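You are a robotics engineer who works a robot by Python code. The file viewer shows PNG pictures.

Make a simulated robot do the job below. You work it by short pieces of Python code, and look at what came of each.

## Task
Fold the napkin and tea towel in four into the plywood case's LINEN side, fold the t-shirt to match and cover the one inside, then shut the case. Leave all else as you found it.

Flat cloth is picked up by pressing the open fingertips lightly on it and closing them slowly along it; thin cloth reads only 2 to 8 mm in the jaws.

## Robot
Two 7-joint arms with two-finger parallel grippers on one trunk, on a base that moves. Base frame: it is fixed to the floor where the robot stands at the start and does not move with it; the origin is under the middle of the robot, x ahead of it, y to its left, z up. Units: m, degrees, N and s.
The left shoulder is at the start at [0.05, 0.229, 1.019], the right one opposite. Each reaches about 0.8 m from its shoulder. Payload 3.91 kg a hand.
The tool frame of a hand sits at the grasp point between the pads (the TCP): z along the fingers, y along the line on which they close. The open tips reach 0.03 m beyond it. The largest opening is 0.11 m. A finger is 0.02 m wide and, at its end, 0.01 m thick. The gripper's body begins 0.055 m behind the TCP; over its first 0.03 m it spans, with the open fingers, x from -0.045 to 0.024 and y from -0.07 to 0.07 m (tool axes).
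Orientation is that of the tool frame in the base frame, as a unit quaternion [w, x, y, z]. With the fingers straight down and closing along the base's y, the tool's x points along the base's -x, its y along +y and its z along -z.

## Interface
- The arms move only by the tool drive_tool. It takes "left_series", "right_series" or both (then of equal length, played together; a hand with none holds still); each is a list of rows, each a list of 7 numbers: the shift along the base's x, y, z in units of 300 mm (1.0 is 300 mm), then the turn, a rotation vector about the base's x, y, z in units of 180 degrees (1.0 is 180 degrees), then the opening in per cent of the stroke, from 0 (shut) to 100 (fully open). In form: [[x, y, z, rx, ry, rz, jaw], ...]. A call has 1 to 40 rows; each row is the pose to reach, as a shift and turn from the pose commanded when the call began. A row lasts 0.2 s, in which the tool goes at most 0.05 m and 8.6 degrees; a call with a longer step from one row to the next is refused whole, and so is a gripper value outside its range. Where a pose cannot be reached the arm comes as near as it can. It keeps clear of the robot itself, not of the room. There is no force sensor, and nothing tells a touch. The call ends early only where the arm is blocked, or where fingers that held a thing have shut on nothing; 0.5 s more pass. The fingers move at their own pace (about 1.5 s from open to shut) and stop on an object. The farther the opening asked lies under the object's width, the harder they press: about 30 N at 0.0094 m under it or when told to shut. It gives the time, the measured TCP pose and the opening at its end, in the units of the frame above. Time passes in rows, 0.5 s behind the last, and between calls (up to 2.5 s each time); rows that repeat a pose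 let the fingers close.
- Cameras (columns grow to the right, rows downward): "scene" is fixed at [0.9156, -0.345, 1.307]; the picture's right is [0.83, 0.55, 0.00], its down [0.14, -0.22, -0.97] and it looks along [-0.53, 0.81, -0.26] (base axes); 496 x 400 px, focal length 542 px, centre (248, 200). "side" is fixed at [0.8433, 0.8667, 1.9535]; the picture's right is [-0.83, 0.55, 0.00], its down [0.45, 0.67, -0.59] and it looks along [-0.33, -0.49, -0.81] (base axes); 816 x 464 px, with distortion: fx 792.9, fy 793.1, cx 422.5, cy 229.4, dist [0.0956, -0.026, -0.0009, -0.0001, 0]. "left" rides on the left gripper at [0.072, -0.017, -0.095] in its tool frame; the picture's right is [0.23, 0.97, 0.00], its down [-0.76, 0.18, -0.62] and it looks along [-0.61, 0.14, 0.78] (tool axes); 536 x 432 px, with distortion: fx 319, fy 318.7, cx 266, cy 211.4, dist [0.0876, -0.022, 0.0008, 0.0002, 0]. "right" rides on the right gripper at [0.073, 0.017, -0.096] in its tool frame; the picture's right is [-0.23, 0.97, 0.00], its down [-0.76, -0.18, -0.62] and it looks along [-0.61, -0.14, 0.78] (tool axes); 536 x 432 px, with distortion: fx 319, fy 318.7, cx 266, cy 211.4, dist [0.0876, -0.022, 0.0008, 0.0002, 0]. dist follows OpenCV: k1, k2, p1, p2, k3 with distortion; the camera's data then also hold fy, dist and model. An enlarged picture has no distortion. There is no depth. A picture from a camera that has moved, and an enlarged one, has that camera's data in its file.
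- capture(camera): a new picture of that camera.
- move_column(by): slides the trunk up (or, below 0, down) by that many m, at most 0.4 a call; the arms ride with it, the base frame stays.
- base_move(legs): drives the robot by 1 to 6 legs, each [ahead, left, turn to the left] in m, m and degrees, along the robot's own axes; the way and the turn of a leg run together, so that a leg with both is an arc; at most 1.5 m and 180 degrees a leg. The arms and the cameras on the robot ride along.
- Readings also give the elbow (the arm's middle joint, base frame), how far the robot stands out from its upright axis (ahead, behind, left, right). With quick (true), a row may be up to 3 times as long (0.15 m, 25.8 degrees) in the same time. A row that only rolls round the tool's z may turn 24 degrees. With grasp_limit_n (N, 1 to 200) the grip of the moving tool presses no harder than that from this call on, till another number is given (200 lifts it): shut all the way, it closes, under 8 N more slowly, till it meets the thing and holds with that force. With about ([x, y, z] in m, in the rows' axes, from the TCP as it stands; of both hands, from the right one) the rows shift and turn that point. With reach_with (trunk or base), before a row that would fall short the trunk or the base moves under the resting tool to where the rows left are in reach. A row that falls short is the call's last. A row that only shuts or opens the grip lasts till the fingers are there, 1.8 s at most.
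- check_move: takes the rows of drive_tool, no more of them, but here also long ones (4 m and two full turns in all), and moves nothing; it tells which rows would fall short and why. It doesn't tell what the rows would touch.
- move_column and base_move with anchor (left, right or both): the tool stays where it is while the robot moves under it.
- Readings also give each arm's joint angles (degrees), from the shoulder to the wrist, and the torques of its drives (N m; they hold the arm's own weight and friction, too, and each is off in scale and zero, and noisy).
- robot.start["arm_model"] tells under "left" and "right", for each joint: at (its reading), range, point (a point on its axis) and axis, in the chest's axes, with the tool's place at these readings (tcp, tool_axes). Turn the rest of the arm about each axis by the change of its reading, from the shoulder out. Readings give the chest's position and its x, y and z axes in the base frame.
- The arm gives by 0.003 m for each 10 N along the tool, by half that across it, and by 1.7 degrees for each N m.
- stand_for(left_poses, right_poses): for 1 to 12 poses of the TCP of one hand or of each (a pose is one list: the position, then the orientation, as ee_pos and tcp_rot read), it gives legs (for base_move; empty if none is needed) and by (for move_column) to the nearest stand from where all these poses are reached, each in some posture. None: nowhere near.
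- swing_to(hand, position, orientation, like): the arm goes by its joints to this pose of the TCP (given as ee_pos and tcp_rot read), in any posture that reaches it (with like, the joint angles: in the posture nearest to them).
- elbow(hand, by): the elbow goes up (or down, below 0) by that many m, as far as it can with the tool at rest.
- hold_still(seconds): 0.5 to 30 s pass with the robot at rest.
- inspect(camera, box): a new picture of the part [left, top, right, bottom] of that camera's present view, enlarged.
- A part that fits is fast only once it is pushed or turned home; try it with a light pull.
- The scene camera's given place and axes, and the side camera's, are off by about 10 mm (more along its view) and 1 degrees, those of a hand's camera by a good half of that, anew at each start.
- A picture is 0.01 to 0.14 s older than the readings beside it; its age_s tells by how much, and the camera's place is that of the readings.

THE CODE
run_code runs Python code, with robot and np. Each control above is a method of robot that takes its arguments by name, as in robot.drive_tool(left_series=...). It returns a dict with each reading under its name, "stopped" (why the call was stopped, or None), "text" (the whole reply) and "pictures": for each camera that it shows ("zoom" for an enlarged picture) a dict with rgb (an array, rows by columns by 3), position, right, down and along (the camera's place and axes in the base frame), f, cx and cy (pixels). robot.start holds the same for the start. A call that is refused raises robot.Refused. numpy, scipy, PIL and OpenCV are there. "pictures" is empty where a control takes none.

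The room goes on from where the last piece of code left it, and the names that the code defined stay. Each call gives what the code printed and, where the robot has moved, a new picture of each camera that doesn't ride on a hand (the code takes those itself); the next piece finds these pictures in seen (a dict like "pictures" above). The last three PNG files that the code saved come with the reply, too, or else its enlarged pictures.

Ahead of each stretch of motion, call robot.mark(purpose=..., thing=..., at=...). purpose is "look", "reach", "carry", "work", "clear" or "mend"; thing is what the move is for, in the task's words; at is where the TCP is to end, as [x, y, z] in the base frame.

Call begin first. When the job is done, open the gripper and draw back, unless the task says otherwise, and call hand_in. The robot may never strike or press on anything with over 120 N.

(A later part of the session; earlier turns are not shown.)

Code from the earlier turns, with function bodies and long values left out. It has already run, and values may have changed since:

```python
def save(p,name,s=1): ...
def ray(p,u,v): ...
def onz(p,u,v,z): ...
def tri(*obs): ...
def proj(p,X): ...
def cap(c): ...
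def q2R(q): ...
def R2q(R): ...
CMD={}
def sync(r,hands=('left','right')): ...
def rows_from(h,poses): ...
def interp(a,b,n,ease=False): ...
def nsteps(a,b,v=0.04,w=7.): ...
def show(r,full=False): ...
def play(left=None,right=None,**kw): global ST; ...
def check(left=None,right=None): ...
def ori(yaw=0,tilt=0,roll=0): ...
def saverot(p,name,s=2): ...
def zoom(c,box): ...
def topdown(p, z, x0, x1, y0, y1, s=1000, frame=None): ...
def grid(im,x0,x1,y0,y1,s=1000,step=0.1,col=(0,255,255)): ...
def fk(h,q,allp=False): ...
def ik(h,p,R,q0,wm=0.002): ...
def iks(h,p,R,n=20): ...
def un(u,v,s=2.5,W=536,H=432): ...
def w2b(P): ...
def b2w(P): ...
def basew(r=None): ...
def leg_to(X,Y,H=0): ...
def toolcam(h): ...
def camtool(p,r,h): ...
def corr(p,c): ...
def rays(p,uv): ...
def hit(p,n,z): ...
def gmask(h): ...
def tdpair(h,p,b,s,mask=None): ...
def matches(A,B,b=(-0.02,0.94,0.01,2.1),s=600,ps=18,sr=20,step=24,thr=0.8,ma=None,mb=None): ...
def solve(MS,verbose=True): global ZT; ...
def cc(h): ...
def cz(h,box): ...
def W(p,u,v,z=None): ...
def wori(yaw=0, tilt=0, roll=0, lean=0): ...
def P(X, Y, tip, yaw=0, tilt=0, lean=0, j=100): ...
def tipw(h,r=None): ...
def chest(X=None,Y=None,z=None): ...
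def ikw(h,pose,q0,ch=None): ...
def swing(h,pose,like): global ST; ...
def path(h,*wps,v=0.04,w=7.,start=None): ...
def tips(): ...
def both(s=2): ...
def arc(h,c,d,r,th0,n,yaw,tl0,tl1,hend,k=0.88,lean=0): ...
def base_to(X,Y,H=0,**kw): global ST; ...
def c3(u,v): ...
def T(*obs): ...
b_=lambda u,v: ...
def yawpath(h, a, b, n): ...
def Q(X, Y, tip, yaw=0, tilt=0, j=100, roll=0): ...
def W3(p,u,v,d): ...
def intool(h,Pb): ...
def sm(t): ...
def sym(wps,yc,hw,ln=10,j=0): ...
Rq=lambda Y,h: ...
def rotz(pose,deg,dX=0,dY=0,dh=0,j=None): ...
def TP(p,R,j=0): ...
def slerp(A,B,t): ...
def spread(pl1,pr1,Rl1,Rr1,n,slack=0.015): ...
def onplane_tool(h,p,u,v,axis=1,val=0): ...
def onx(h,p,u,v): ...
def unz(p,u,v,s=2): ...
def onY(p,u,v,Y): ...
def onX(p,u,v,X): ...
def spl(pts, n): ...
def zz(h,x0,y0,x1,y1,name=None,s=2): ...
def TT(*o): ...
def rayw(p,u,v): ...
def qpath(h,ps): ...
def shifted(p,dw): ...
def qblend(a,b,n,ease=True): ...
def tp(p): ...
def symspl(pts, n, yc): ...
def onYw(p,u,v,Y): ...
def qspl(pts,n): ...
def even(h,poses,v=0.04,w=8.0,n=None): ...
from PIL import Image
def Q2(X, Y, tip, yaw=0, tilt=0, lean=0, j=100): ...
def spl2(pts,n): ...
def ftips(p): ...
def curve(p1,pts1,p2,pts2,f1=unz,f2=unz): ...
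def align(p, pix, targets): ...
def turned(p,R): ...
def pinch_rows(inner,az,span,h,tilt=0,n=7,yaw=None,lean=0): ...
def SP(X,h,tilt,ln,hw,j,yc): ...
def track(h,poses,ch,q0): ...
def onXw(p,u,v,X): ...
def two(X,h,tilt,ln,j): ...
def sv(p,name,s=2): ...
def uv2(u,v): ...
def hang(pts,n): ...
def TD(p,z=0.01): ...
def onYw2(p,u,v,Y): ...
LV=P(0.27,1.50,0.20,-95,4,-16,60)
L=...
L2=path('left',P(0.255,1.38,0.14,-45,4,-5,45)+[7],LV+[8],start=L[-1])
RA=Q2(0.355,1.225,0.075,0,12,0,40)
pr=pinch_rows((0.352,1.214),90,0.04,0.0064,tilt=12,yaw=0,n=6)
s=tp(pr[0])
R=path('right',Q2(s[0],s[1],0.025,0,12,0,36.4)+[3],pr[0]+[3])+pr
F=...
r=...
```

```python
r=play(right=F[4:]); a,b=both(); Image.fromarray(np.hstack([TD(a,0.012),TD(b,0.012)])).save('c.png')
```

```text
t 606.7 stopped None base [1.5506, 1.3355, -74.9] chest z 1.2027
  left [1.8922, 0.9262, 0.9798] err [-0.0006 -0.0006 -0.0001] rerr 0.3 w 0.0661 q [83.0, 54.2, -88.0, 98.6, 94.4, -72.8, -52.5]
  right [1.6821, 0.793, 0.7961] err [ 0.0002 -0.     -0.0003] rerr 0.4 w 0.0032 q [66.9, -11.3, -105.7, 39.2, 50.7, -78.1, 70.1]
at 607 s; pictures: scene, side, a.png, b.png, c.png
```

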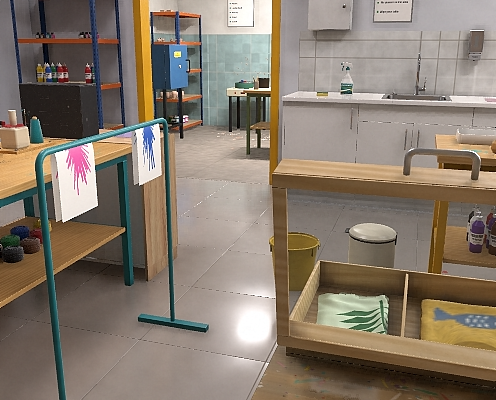

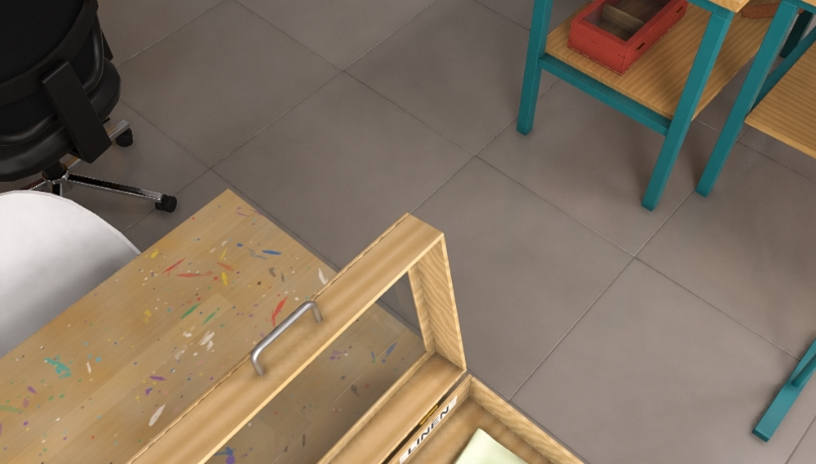

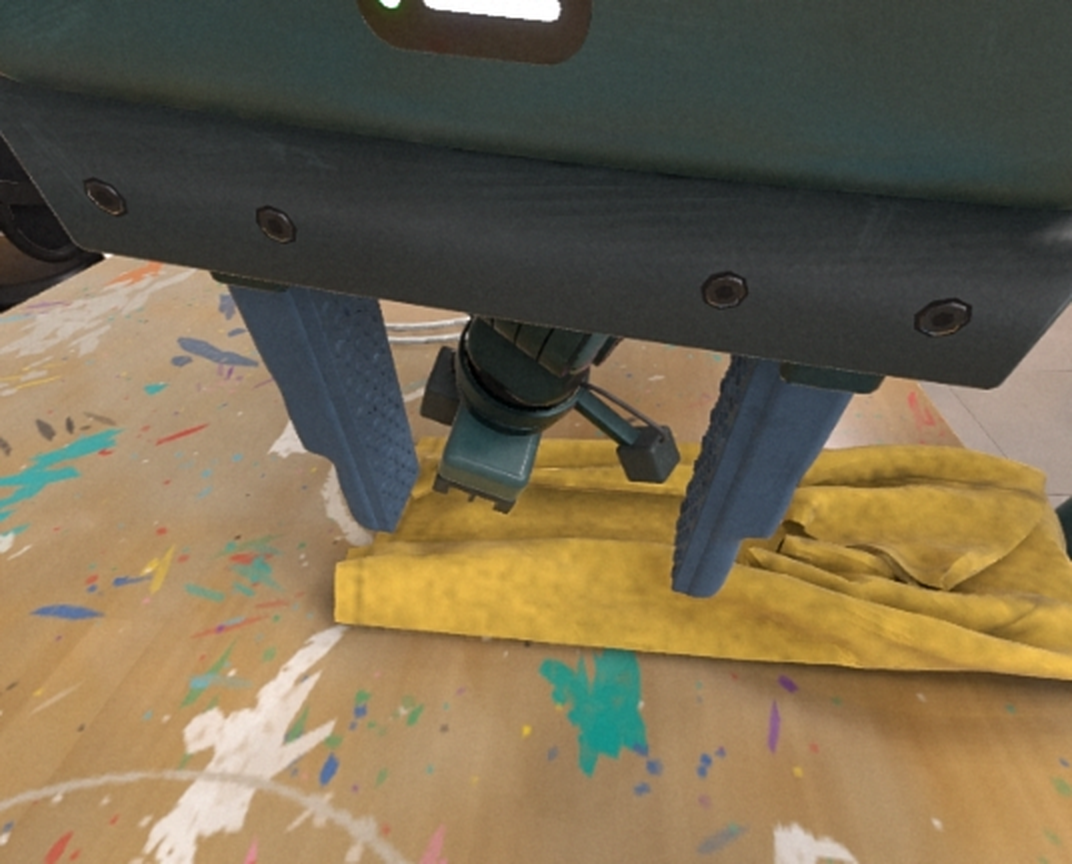

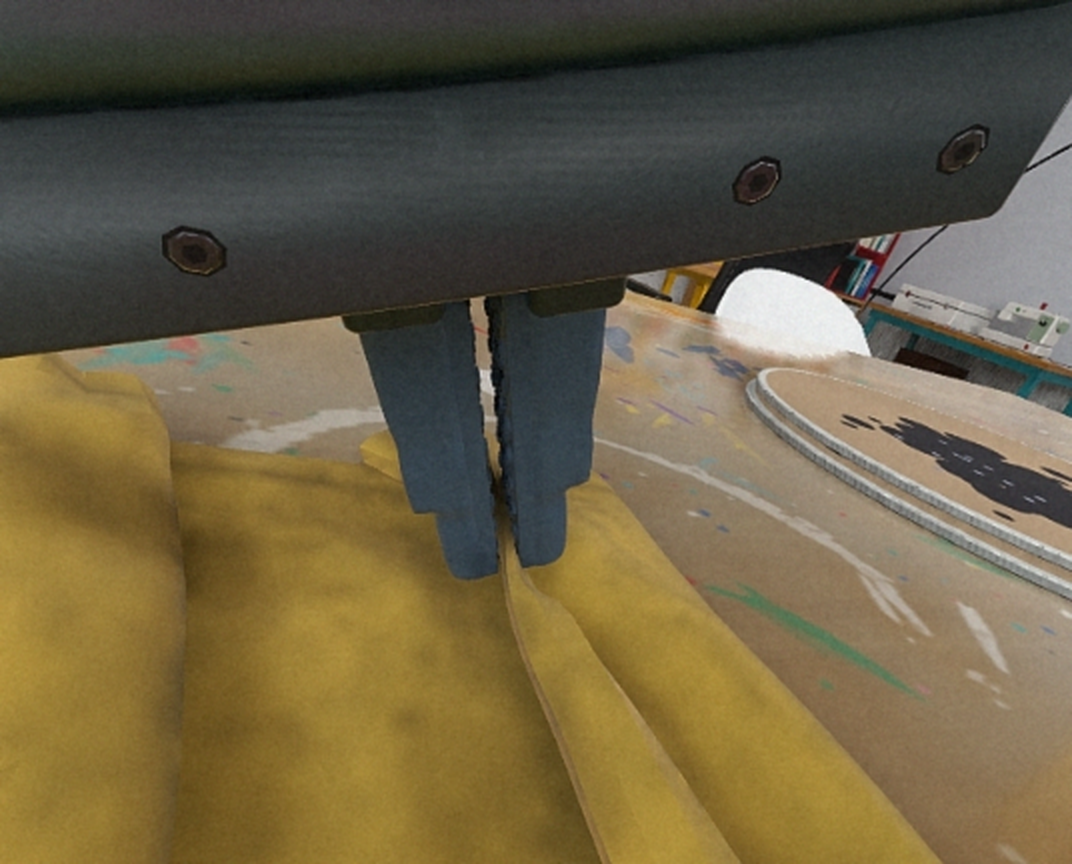

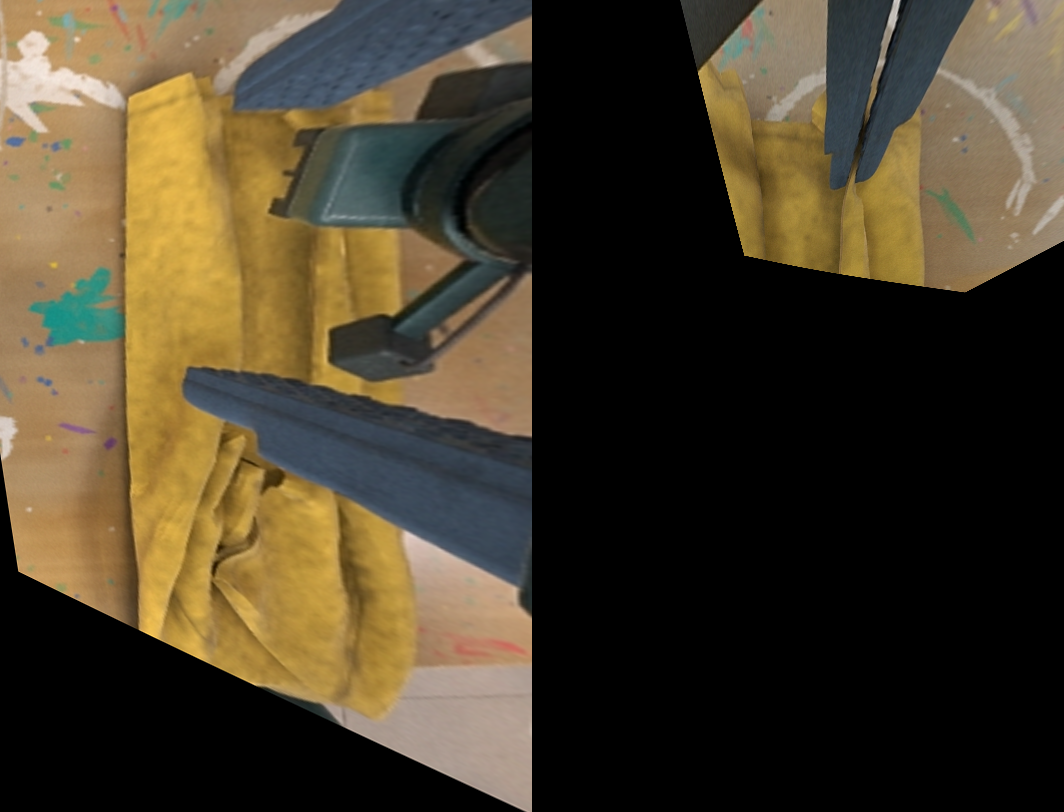

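```python
R=[Q2(0.352,1.257,0.019,0,22,-25,16)]*2+spl2([(0.352,1.257,0.019,0,22,-25,16),(0.35,1.272,0.015,0,20,-17,16),(0.348,1.288,0.017,0,17,-8,16),(0.347,1.285,0.05,10,14,0,25)],6)
lp,rp=SP(0.375,0.075,4,12,0.085,50,1.292)
R2=path('right',P(0.36,1.235,0.085,55,8,8,40)+[7],rp+[5],start=R[-1])
L=[CMD['left']]*10+path('left',lp+[10])
robot.mark(purpose='reach',thing='t-shirt hem',at=SP(0.39,0,0,12,0.08,50,1.292)[1][0].tolist())
tl_,tr_=SP(0.398,0.0,-3,12,0.08,50,1.292)
r=check(L+[tl_],R+R2+[tr_]); print(qpath('left',L+[tl_]))
r=check(L,R+R2)
if 'every row' in r['text']:
    r=play(L,R+R2)
    a,b=both(); Image.fromarray(np.hstack([TD(a,0.008),TD(b,0.008)])).save('c.png')
```

```text
left hand would fall short: row 21 (row 21: the arm is stretched; short by 0.023 m and 2.0 degrees; the last pose is in reach with the trunk moved by -0.1 m; with reach_with the robot looks for a place from which the rows are in reach)
right hand would fall short: row 21 (row 21: the arm is stretched; short by 0.026 m and 2.0 degrees; the last pose is in reach with the trunk moved by -0.1 m; with reach_with the robot looks for a place from which the rows are in reach)
[ 66.  -6. -64.   8.  71. -67. -81.]
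every row is in reach
t 611.5 stopped None base [1.5506, 1.3355, -74.9] chest z 1.2027
  left [1.7997, 0.793, 0.8553] err [ 0.0001  0.0002 -0.0001] rerr 0.4 w 0.0541 q [73.6, 17.2, -91.5, 54.3, 88.6, -65.1, -54.2]
  right [1.6235, 0.7449, 0.8548] err [-0.     -0.     -0.0006] rerr 0.2 w 0.0546 q [73.0, 15.2, -90.0, 52.4, 87.2, -66.3, -54.8]
at 611 s; pictures: scene, side, a.png, b.png, c.png
```

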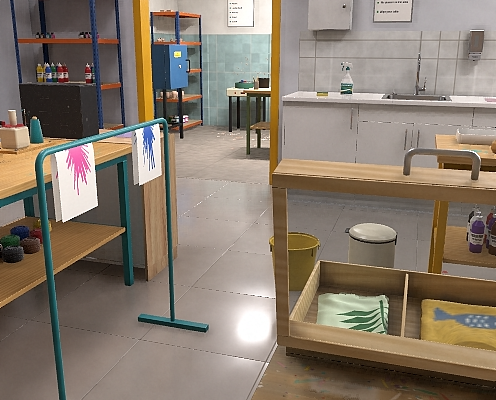

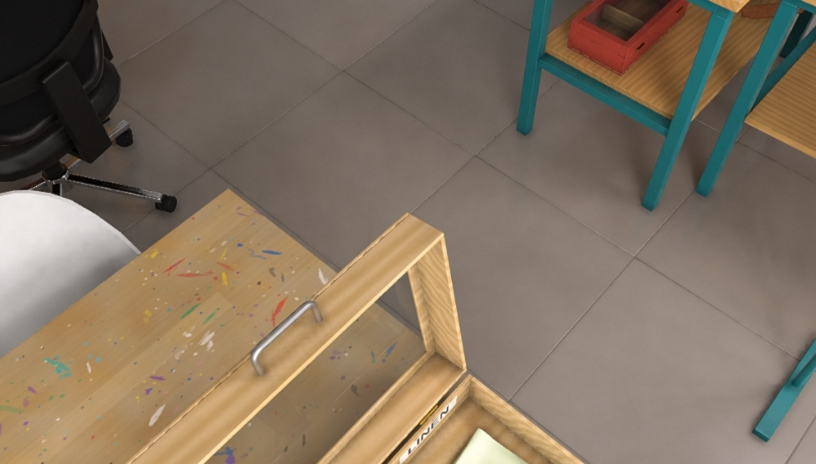

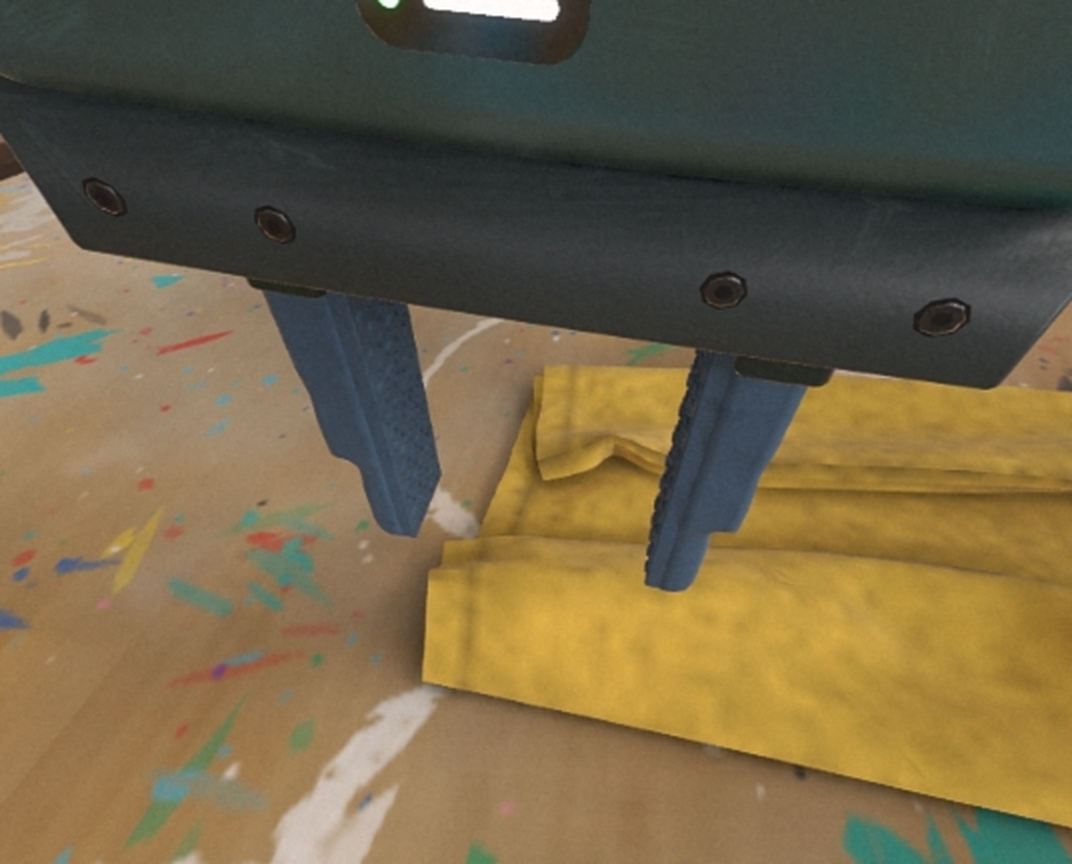

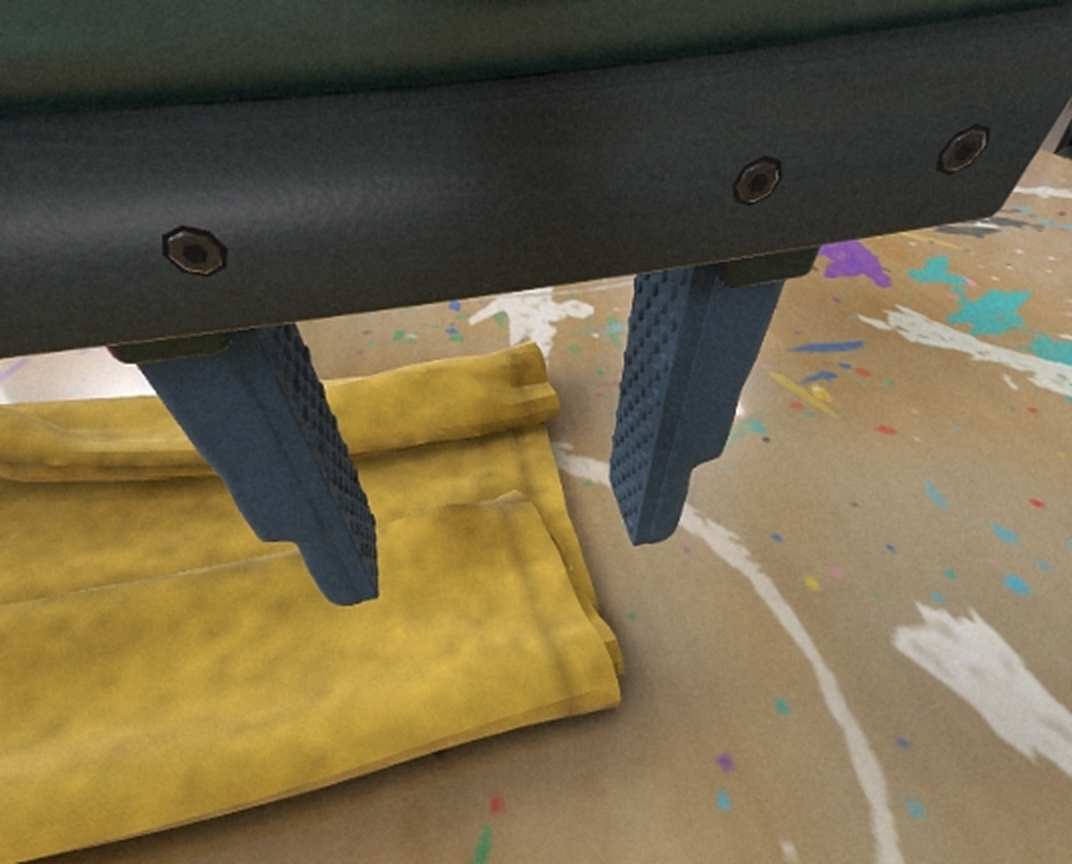

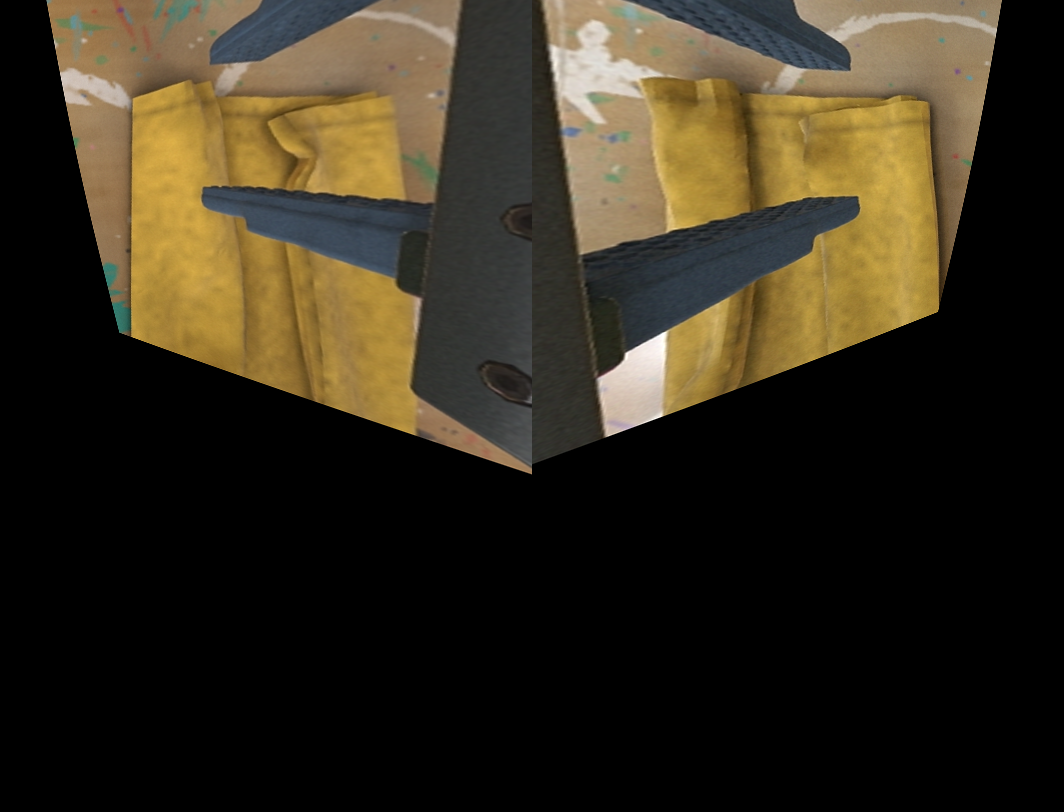

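```python
pl_=pinch_rows((0.383,1.366),25,0.047,0.0017,tilt=22,yaw=-65,lean=-3)
pr_=pinch_rows((0.377,1.216),-25,0.047,0.0053,tilt=22,yaw=65,lean=3)
def up(p,dh): return [p[0]+[0,0,dh],p[1],p[2]]
L=path('left',up(pl_[0],0.04)+[4],up(pl_[0],0.008)+[2],pl_[0]+[2],pl_[0]+[1]); R=path('right',up(pr_[0],0.04)+[4],up(pr_[0],0.008)+[2],pr_[0]+[2],pr_[0]+[1])
r=check(L+pl_,R+pr_); print(qpath('left',L),qpath('right',R)); print(ftips(pl_[0]),ftips(pr_[0]))
```

```text
every row is in reach
[ 60.   5. -63.  24.  77. -61. -56.] [ 60.   6. -65.  29.  77. -61. -53.]
[array([0.4303, 1.3875, 0.0003]), array([0.3783, 1.3644, 0.0031])] [array([0.3723, 1.2176, 0.0067]), array([0.4243, 1.1945, 0.0039])]
at 611 s; pictures: scene, side
```

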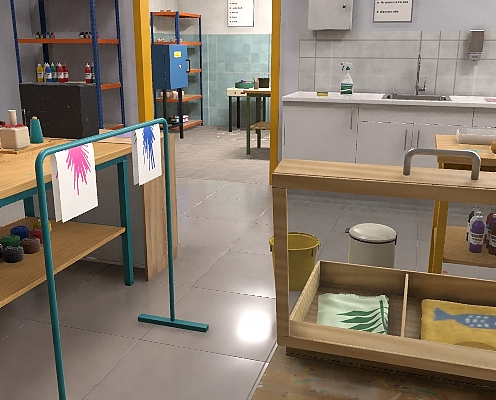

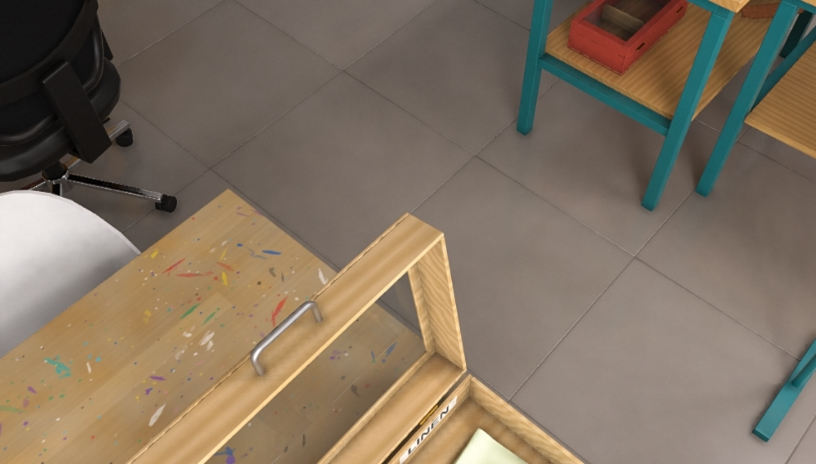

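```python
r=play(L,R); tips(); a,b=both()
```

```text
t 613.6 stopped None base [1.5506, 1.3355, -74.9] chest z 1.2027
  left [1.81, 0.767, 0.7805] err [-0.0004  0.0004 -0.0001] rerr 0.3 w 0.0471 q [64.0, 6.5, -81.7, 25.1, 95.1, -56.7, -55.4]
  right [1.6235, 0.7217, 0.7853] err [-0.0005 -0.0005  0.0011] rerr 0.2 w 0.0466 q [63.9, 7.4, -80.9, 28.8, 92.6, -57.6, -52.5]
tips L [0.404  1.3756 0.0016] R [0.3986 1.2054 0.0063] torq [14.6, -1.13, 1.37, 1.0, 0.09, 0.1, 0.07] [10.66, -0.51, 4.25, 0.84, 0.11, 0.15, -0.01]
at 614 s; pictures: scene, side, a.png, b.png
```

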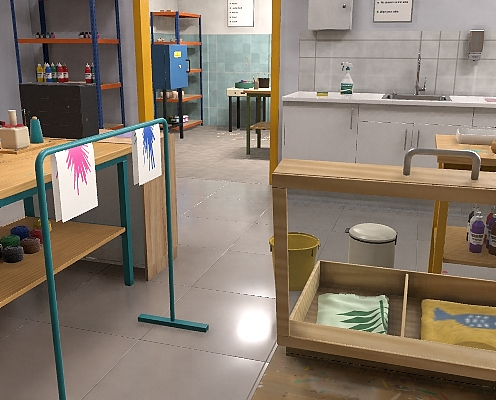

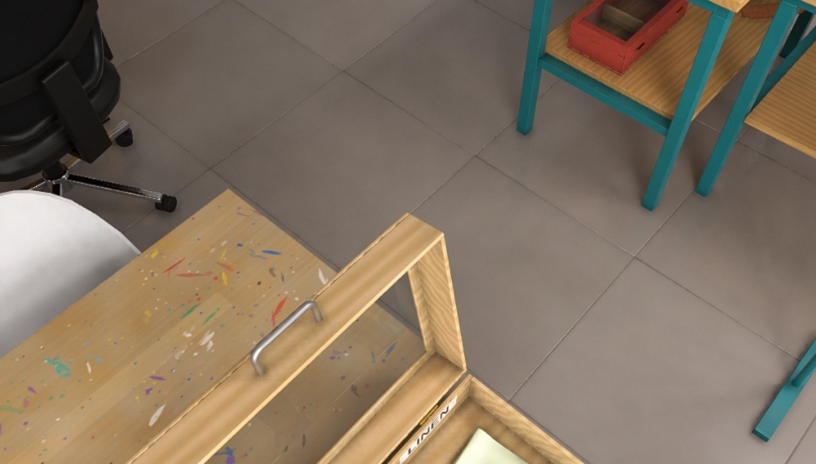

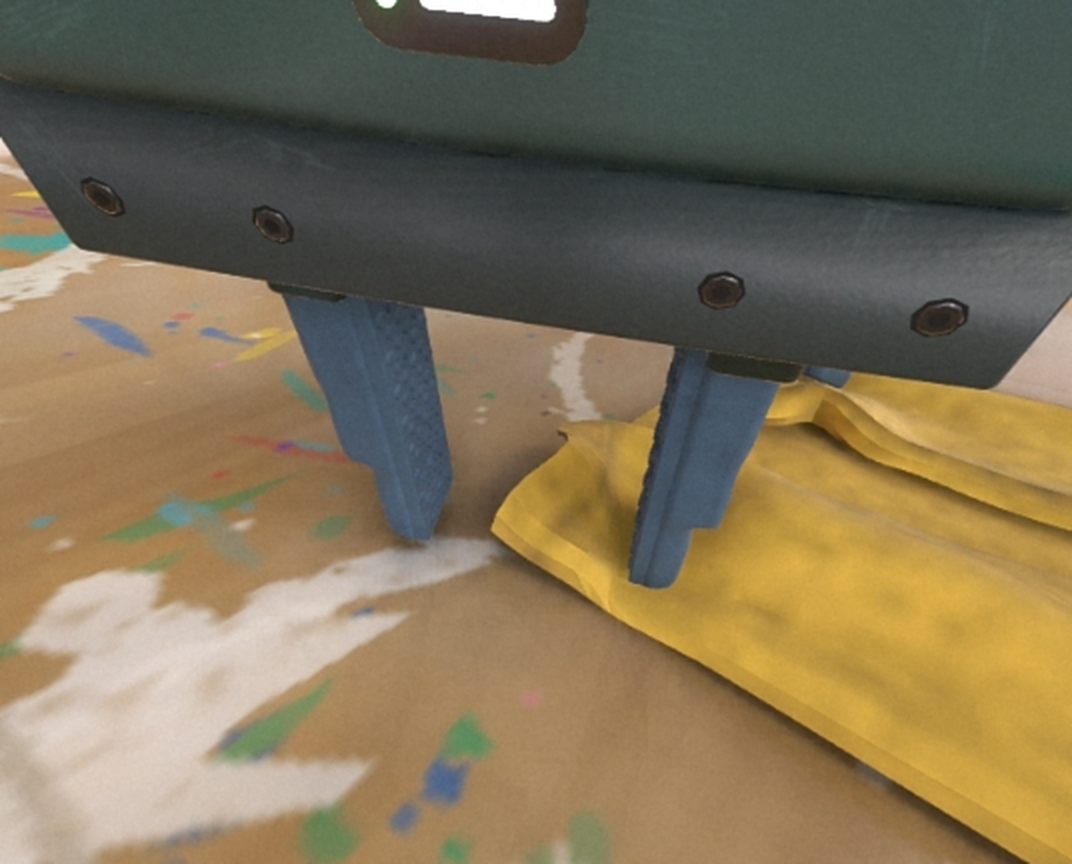

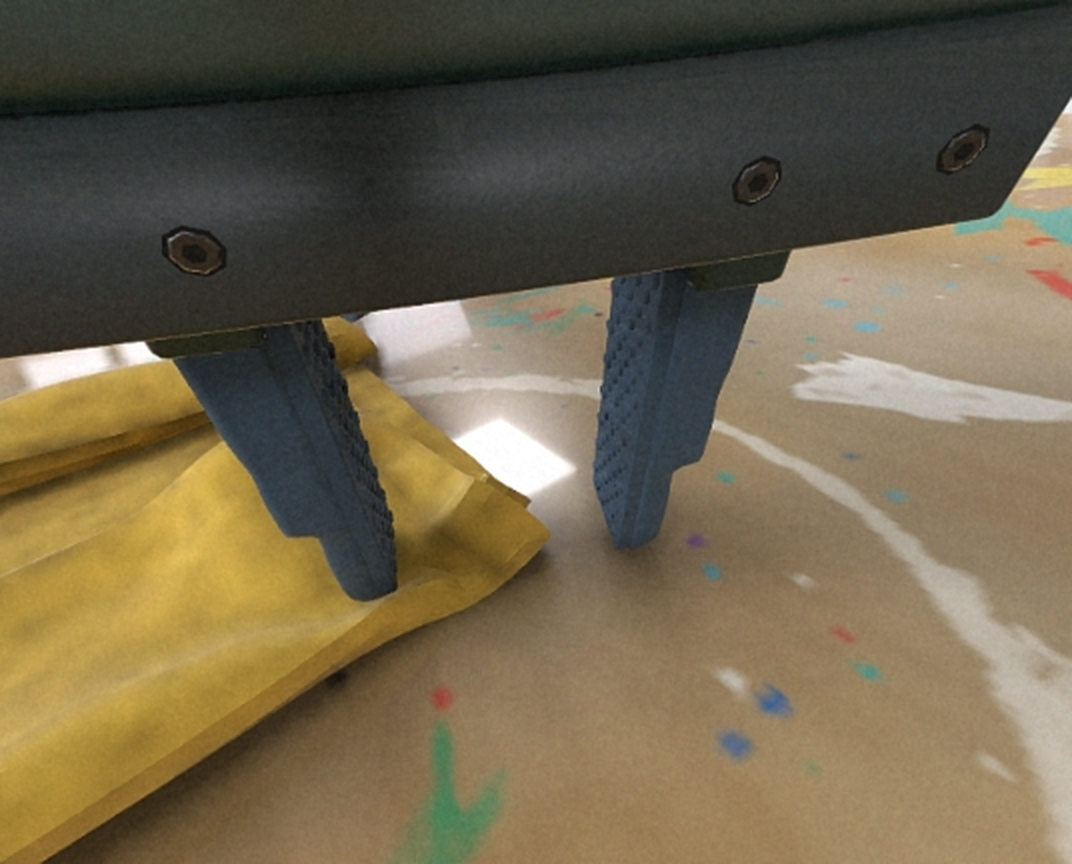

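```python
pl_=pinch_rows((0.383,1.366),25,0.047,-0.0012,tilt=22,yaw=-65,lean=-3)
pr_=pinch_rows((0.377,1.216),-25,0.047,0.004,tilt=22,yaw=65,lean=3)
L=[pl_[0]]+pl_; R=[pr_[0]]+pr_
L+=path('left',Q2(0.378,1.366,0.04,-72,18,4,0)+[4],start=L[-1]); R+=path('right',Q2(0.372,1.216,0.043,72,18,-4,0)+[4],start=R[-1])
r=play(L,R); a,b=both()
```

```text
t 617.0 stopped None base [1.5506, 1.3355, -74.9] chest z 1.2024
  left [1.7906, 0.7897, 0.8199] err [-0.0003 -0.0005  0.0003] rerr 0.4 w 0.0032 q [69.4, 17.9, -92.0, 55.3, 85.7, -55.1, -34.5]
  right [1.6285, 0.752, 0.8229] err [-0.0004 -0.0004  0.0003] rerr 0.2 w 0.0027 q [69.2, 18.0, -91.3, 57.5, 83.7, -55.8, -33.0]
at 617 s; pictures: scene, side, a.png, b.png
```

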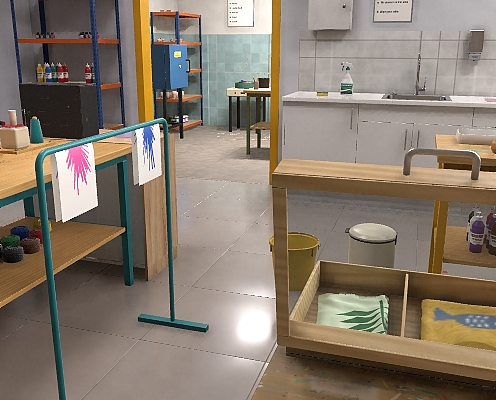

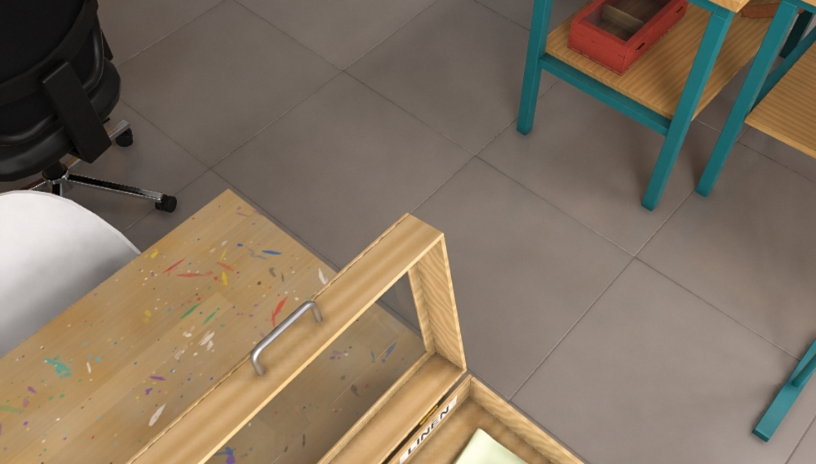

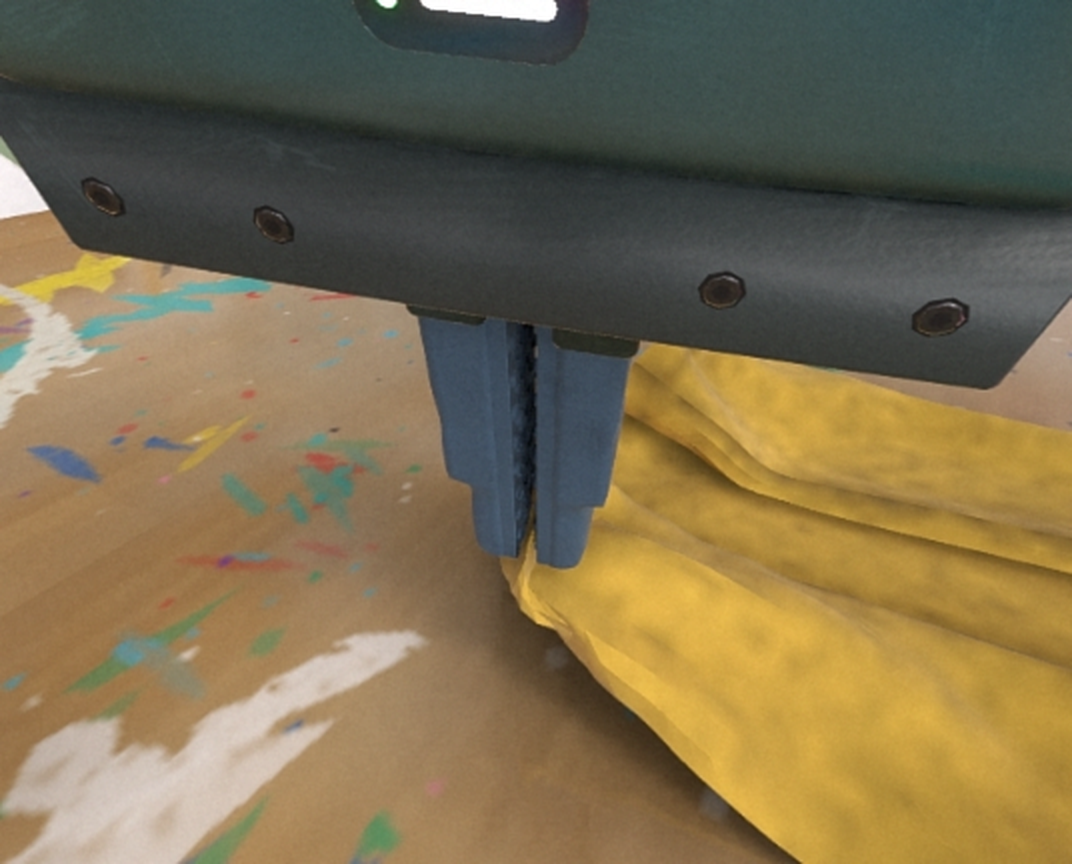

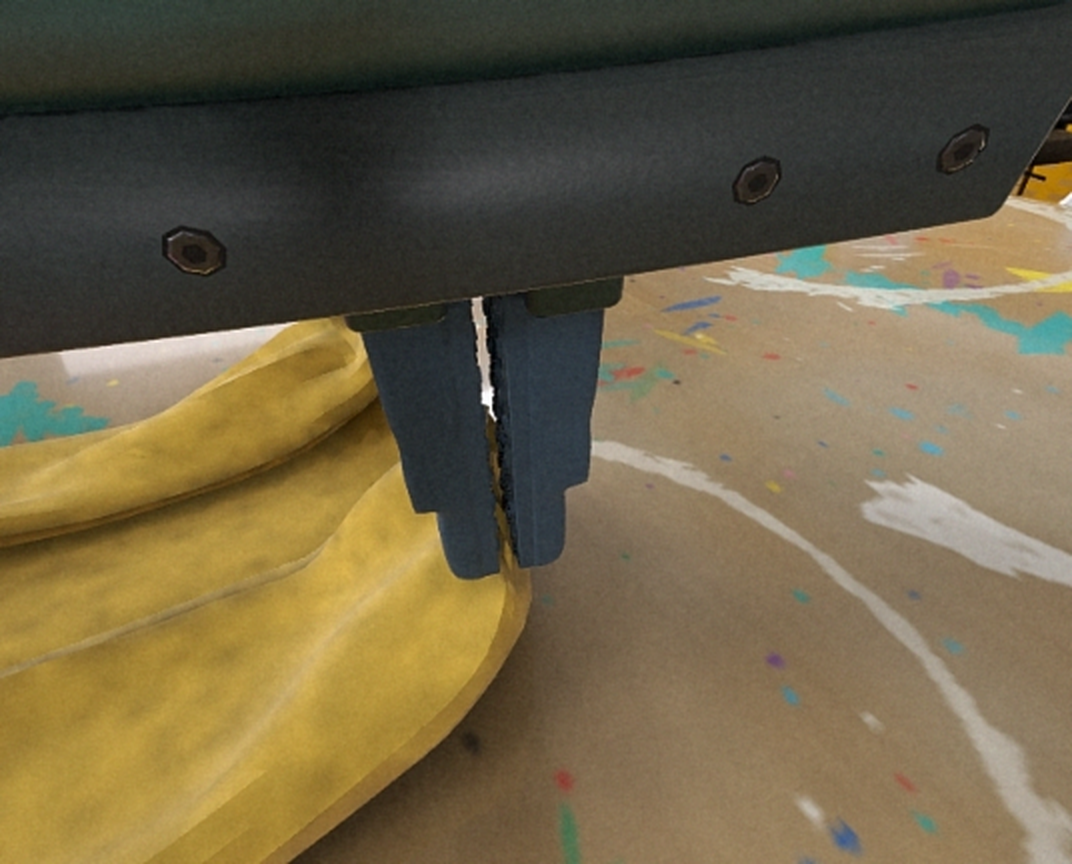

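```python
Z1=zz('left',440,470,720,696,'a.png'); Z2=zz('right',340,440,640,682,'b.png'); Z3=zz('right',180,300,420,493,'c.png')
```

```text
at 617 s; pictures: a.png, b.png, c.png
```

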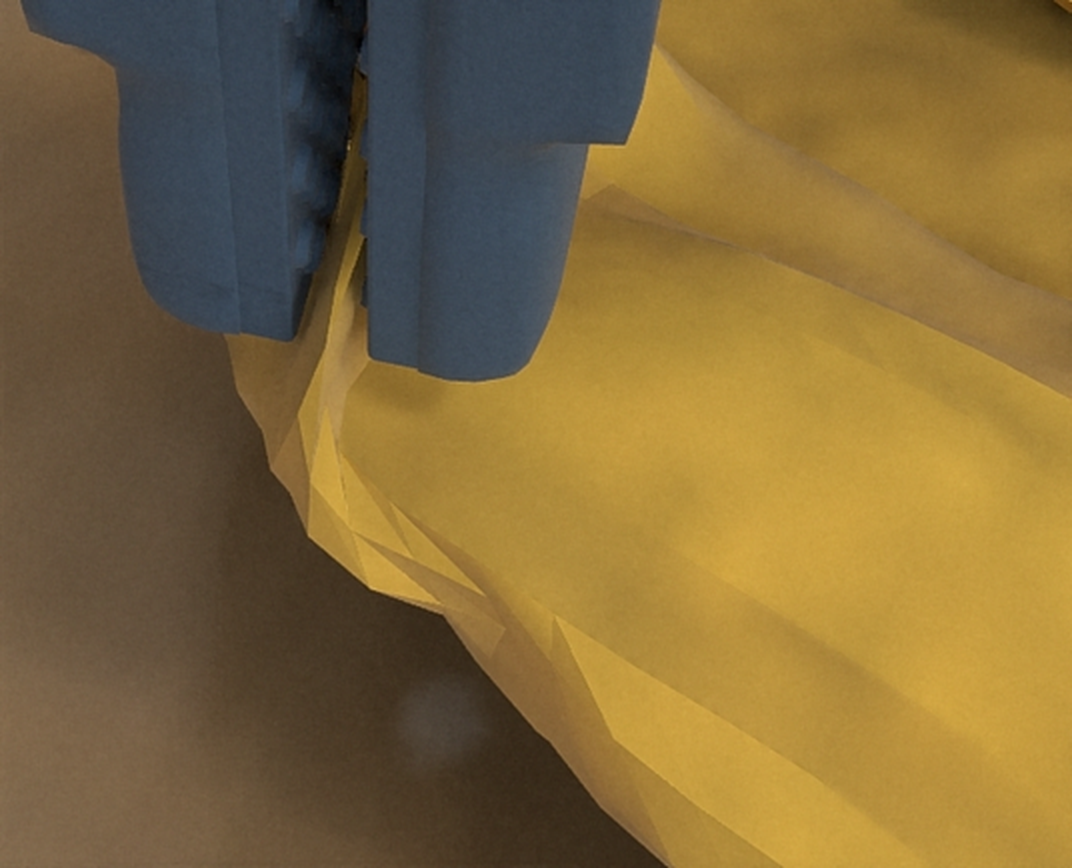

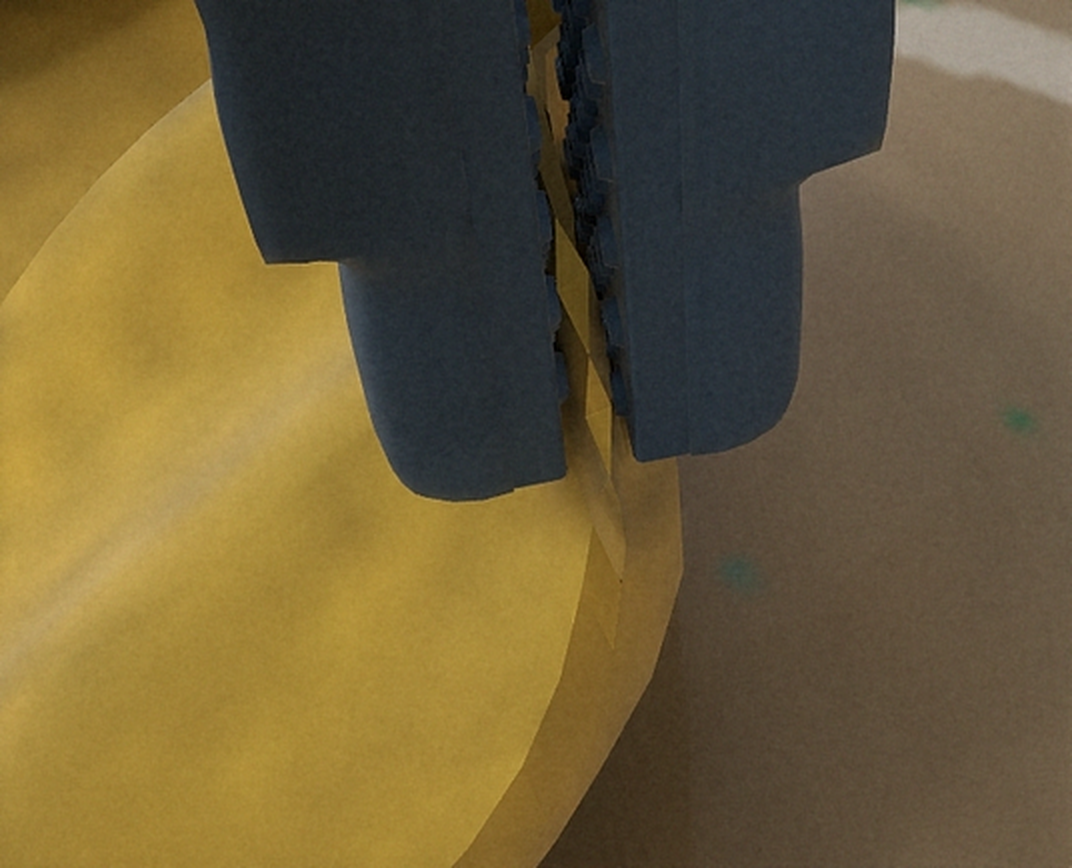

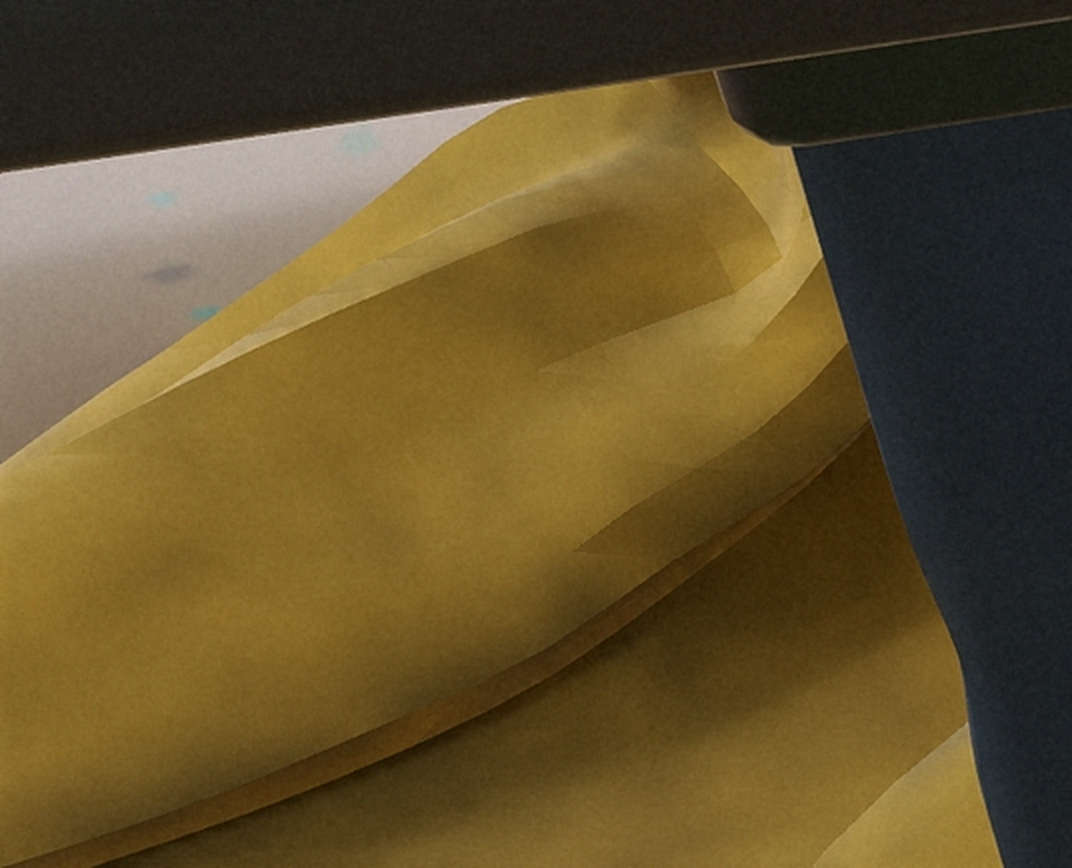

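```python
def hspl(pts,n):
    # X,h,yaw,tilt,lean,hw,j
    L=spl([(X,YH+hw,h-0.003,-yw,t,-ln,j) for X,h,yw,t,ln,hw,j in pts],n); R=spl([(X,YH-hw,h,yw,t,ln,j) for X,h,yw,t,ln,hw,j in pts],n); return L,R
YH=1.291
L,R=hspl([(0.375,0.043,72,3,18,0.075,0),(0.345,0.062,76,2,18,0.075,0),(0.30,0.10,82,3,18,0.075,0),(0.245,0.138,88,8,18,0.075,0),(0.19,0.145,90,16,18,0.075,0),(0.12,0.132,90,26,18,0.075,0)],16)
L=even('left',L,n=16);R=even('right',R,n=16)
robot.mark(purpose='work',thing='t-shirt (halve it)',at=P(-0.044,1.216,0.03,90,55,18)[0].tolist())
r=check(L,R)
if 'every row' in r['text']:
    r=play(L,R); a,b=both()
```

```text
every row is in reach
t 621.1 stopped None base [1.5506, 1.3355, -74.9] chest z 1.2018
  left [1.7218, 1.0462, 0.9064] err [-0.0005 -0.0006  0.0006] rerr 0.3 w 0.0029 q [68.9, 46.7, -103.0, 138.6, 30.1, -68.7, 9.1]
  right [1.5595, 1.0023, 0.9089] err [-0.0002 -0.0004  0.0001] rerr 0.1 w 0.0027 q [66.9, 46.1, -100.4, 138.5, 30.6, -69.6, 7.3]
at 621 s; pictures: scene, side, a.png, b.png
```

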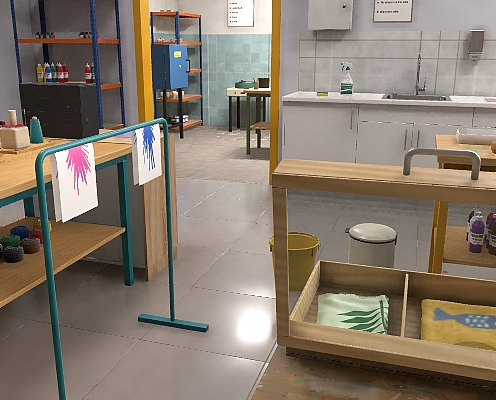

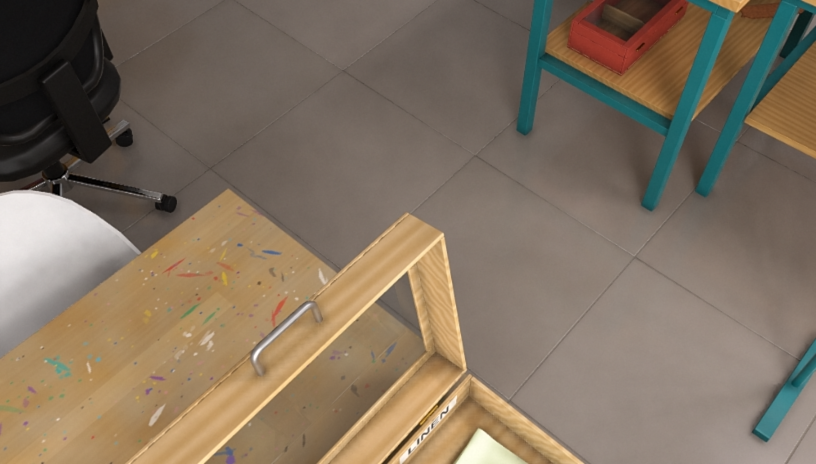

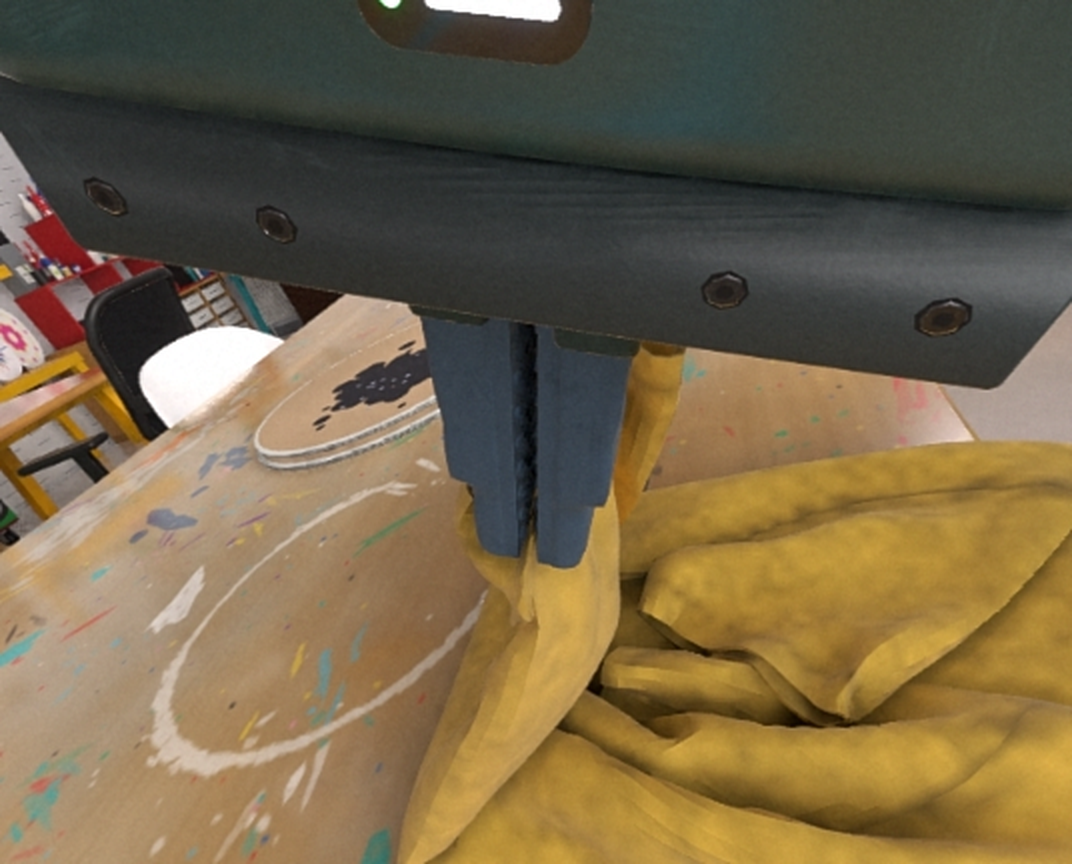

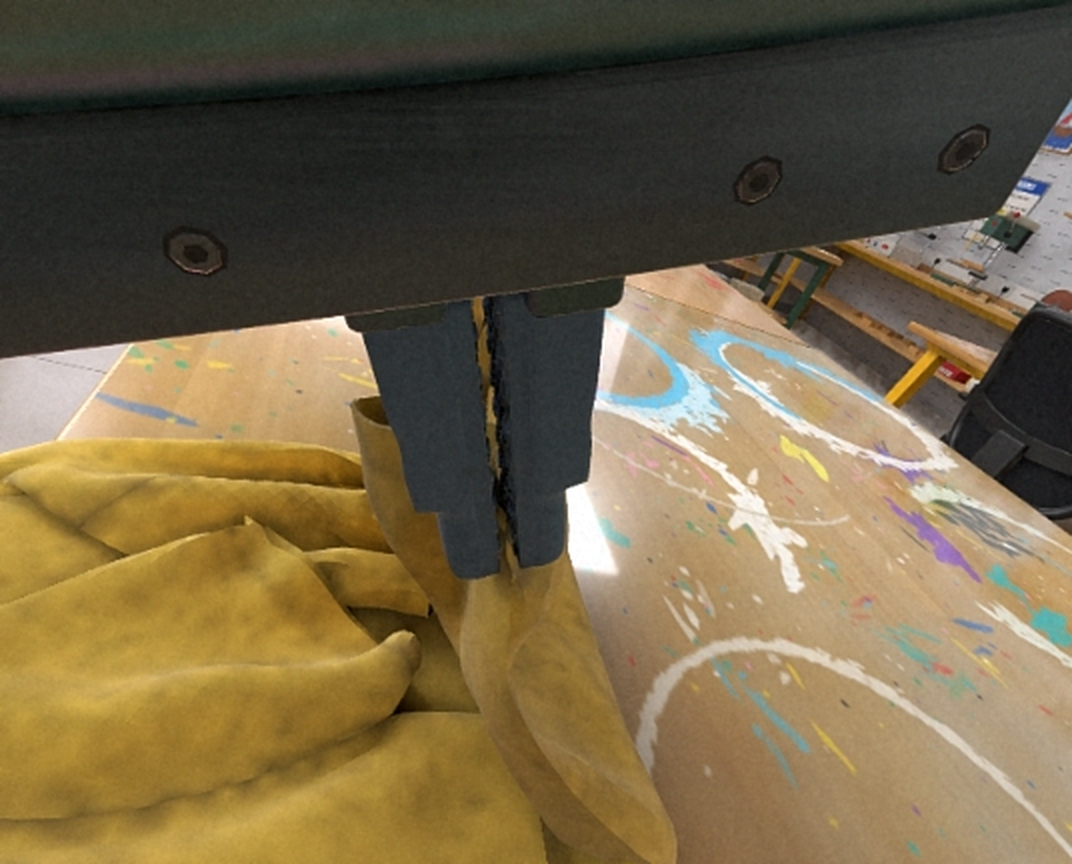

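```python
r=base_to(-0.50,1.291,0,anchor='both'); tips(); print(r['left_width'],r['right_width'])
s=tipw('right')
L,R=hspl([(s[0],0.132,90,26,18,0.075,0),(0.06,0.112,92,36,18,0.075,0),(0.005,0.076,95,46,18,0.075,0),(-0.03,0.045,97,52,18,0.075,0)],11)
r=check(L,R)
if 'every row' in r['text']:
    r=play(L,R); a,b=both(); Image.fromarray(np.hstack([TD(a,0.02),TD(b,0.02)])).save('c.png')
```

```text
base [-0.5069  1.2931  0.    ] None []
tips L [0.1181 1.3654 0.129 ] R [0.1187 1.2154 0.132 ] torq [14.61, 0.13, 4.85, 0.04, -0.16, 0.39, -0.06] [11.19, 0.1, 9.14, 0.46, -0.17, 0.7, 0.02]
0.0029 0.0027
every row is in reach
t 630.6 stopped None base [1.482, 1.6183, -74.8] chest z 1.2032
  left [1.68, 1.2016, 0.8112] err [-0.0004  0.0004  0.0005] rerr 0.3 w 0.0029 q [50.5, 38.7, -99.3, 107.5, -11.4, -52.0, 4.9]
  right [1.5175, 1.158, 0.8139] err [-0.0003  0.001   0.0002] rerr 0.0 w 0.0026 q [48.5, 40.5, -96.6, 108.3, -11.6, -50.7, 2.8]
at 631 s; pictures: scene, side, a.png, b.png, c.png
```

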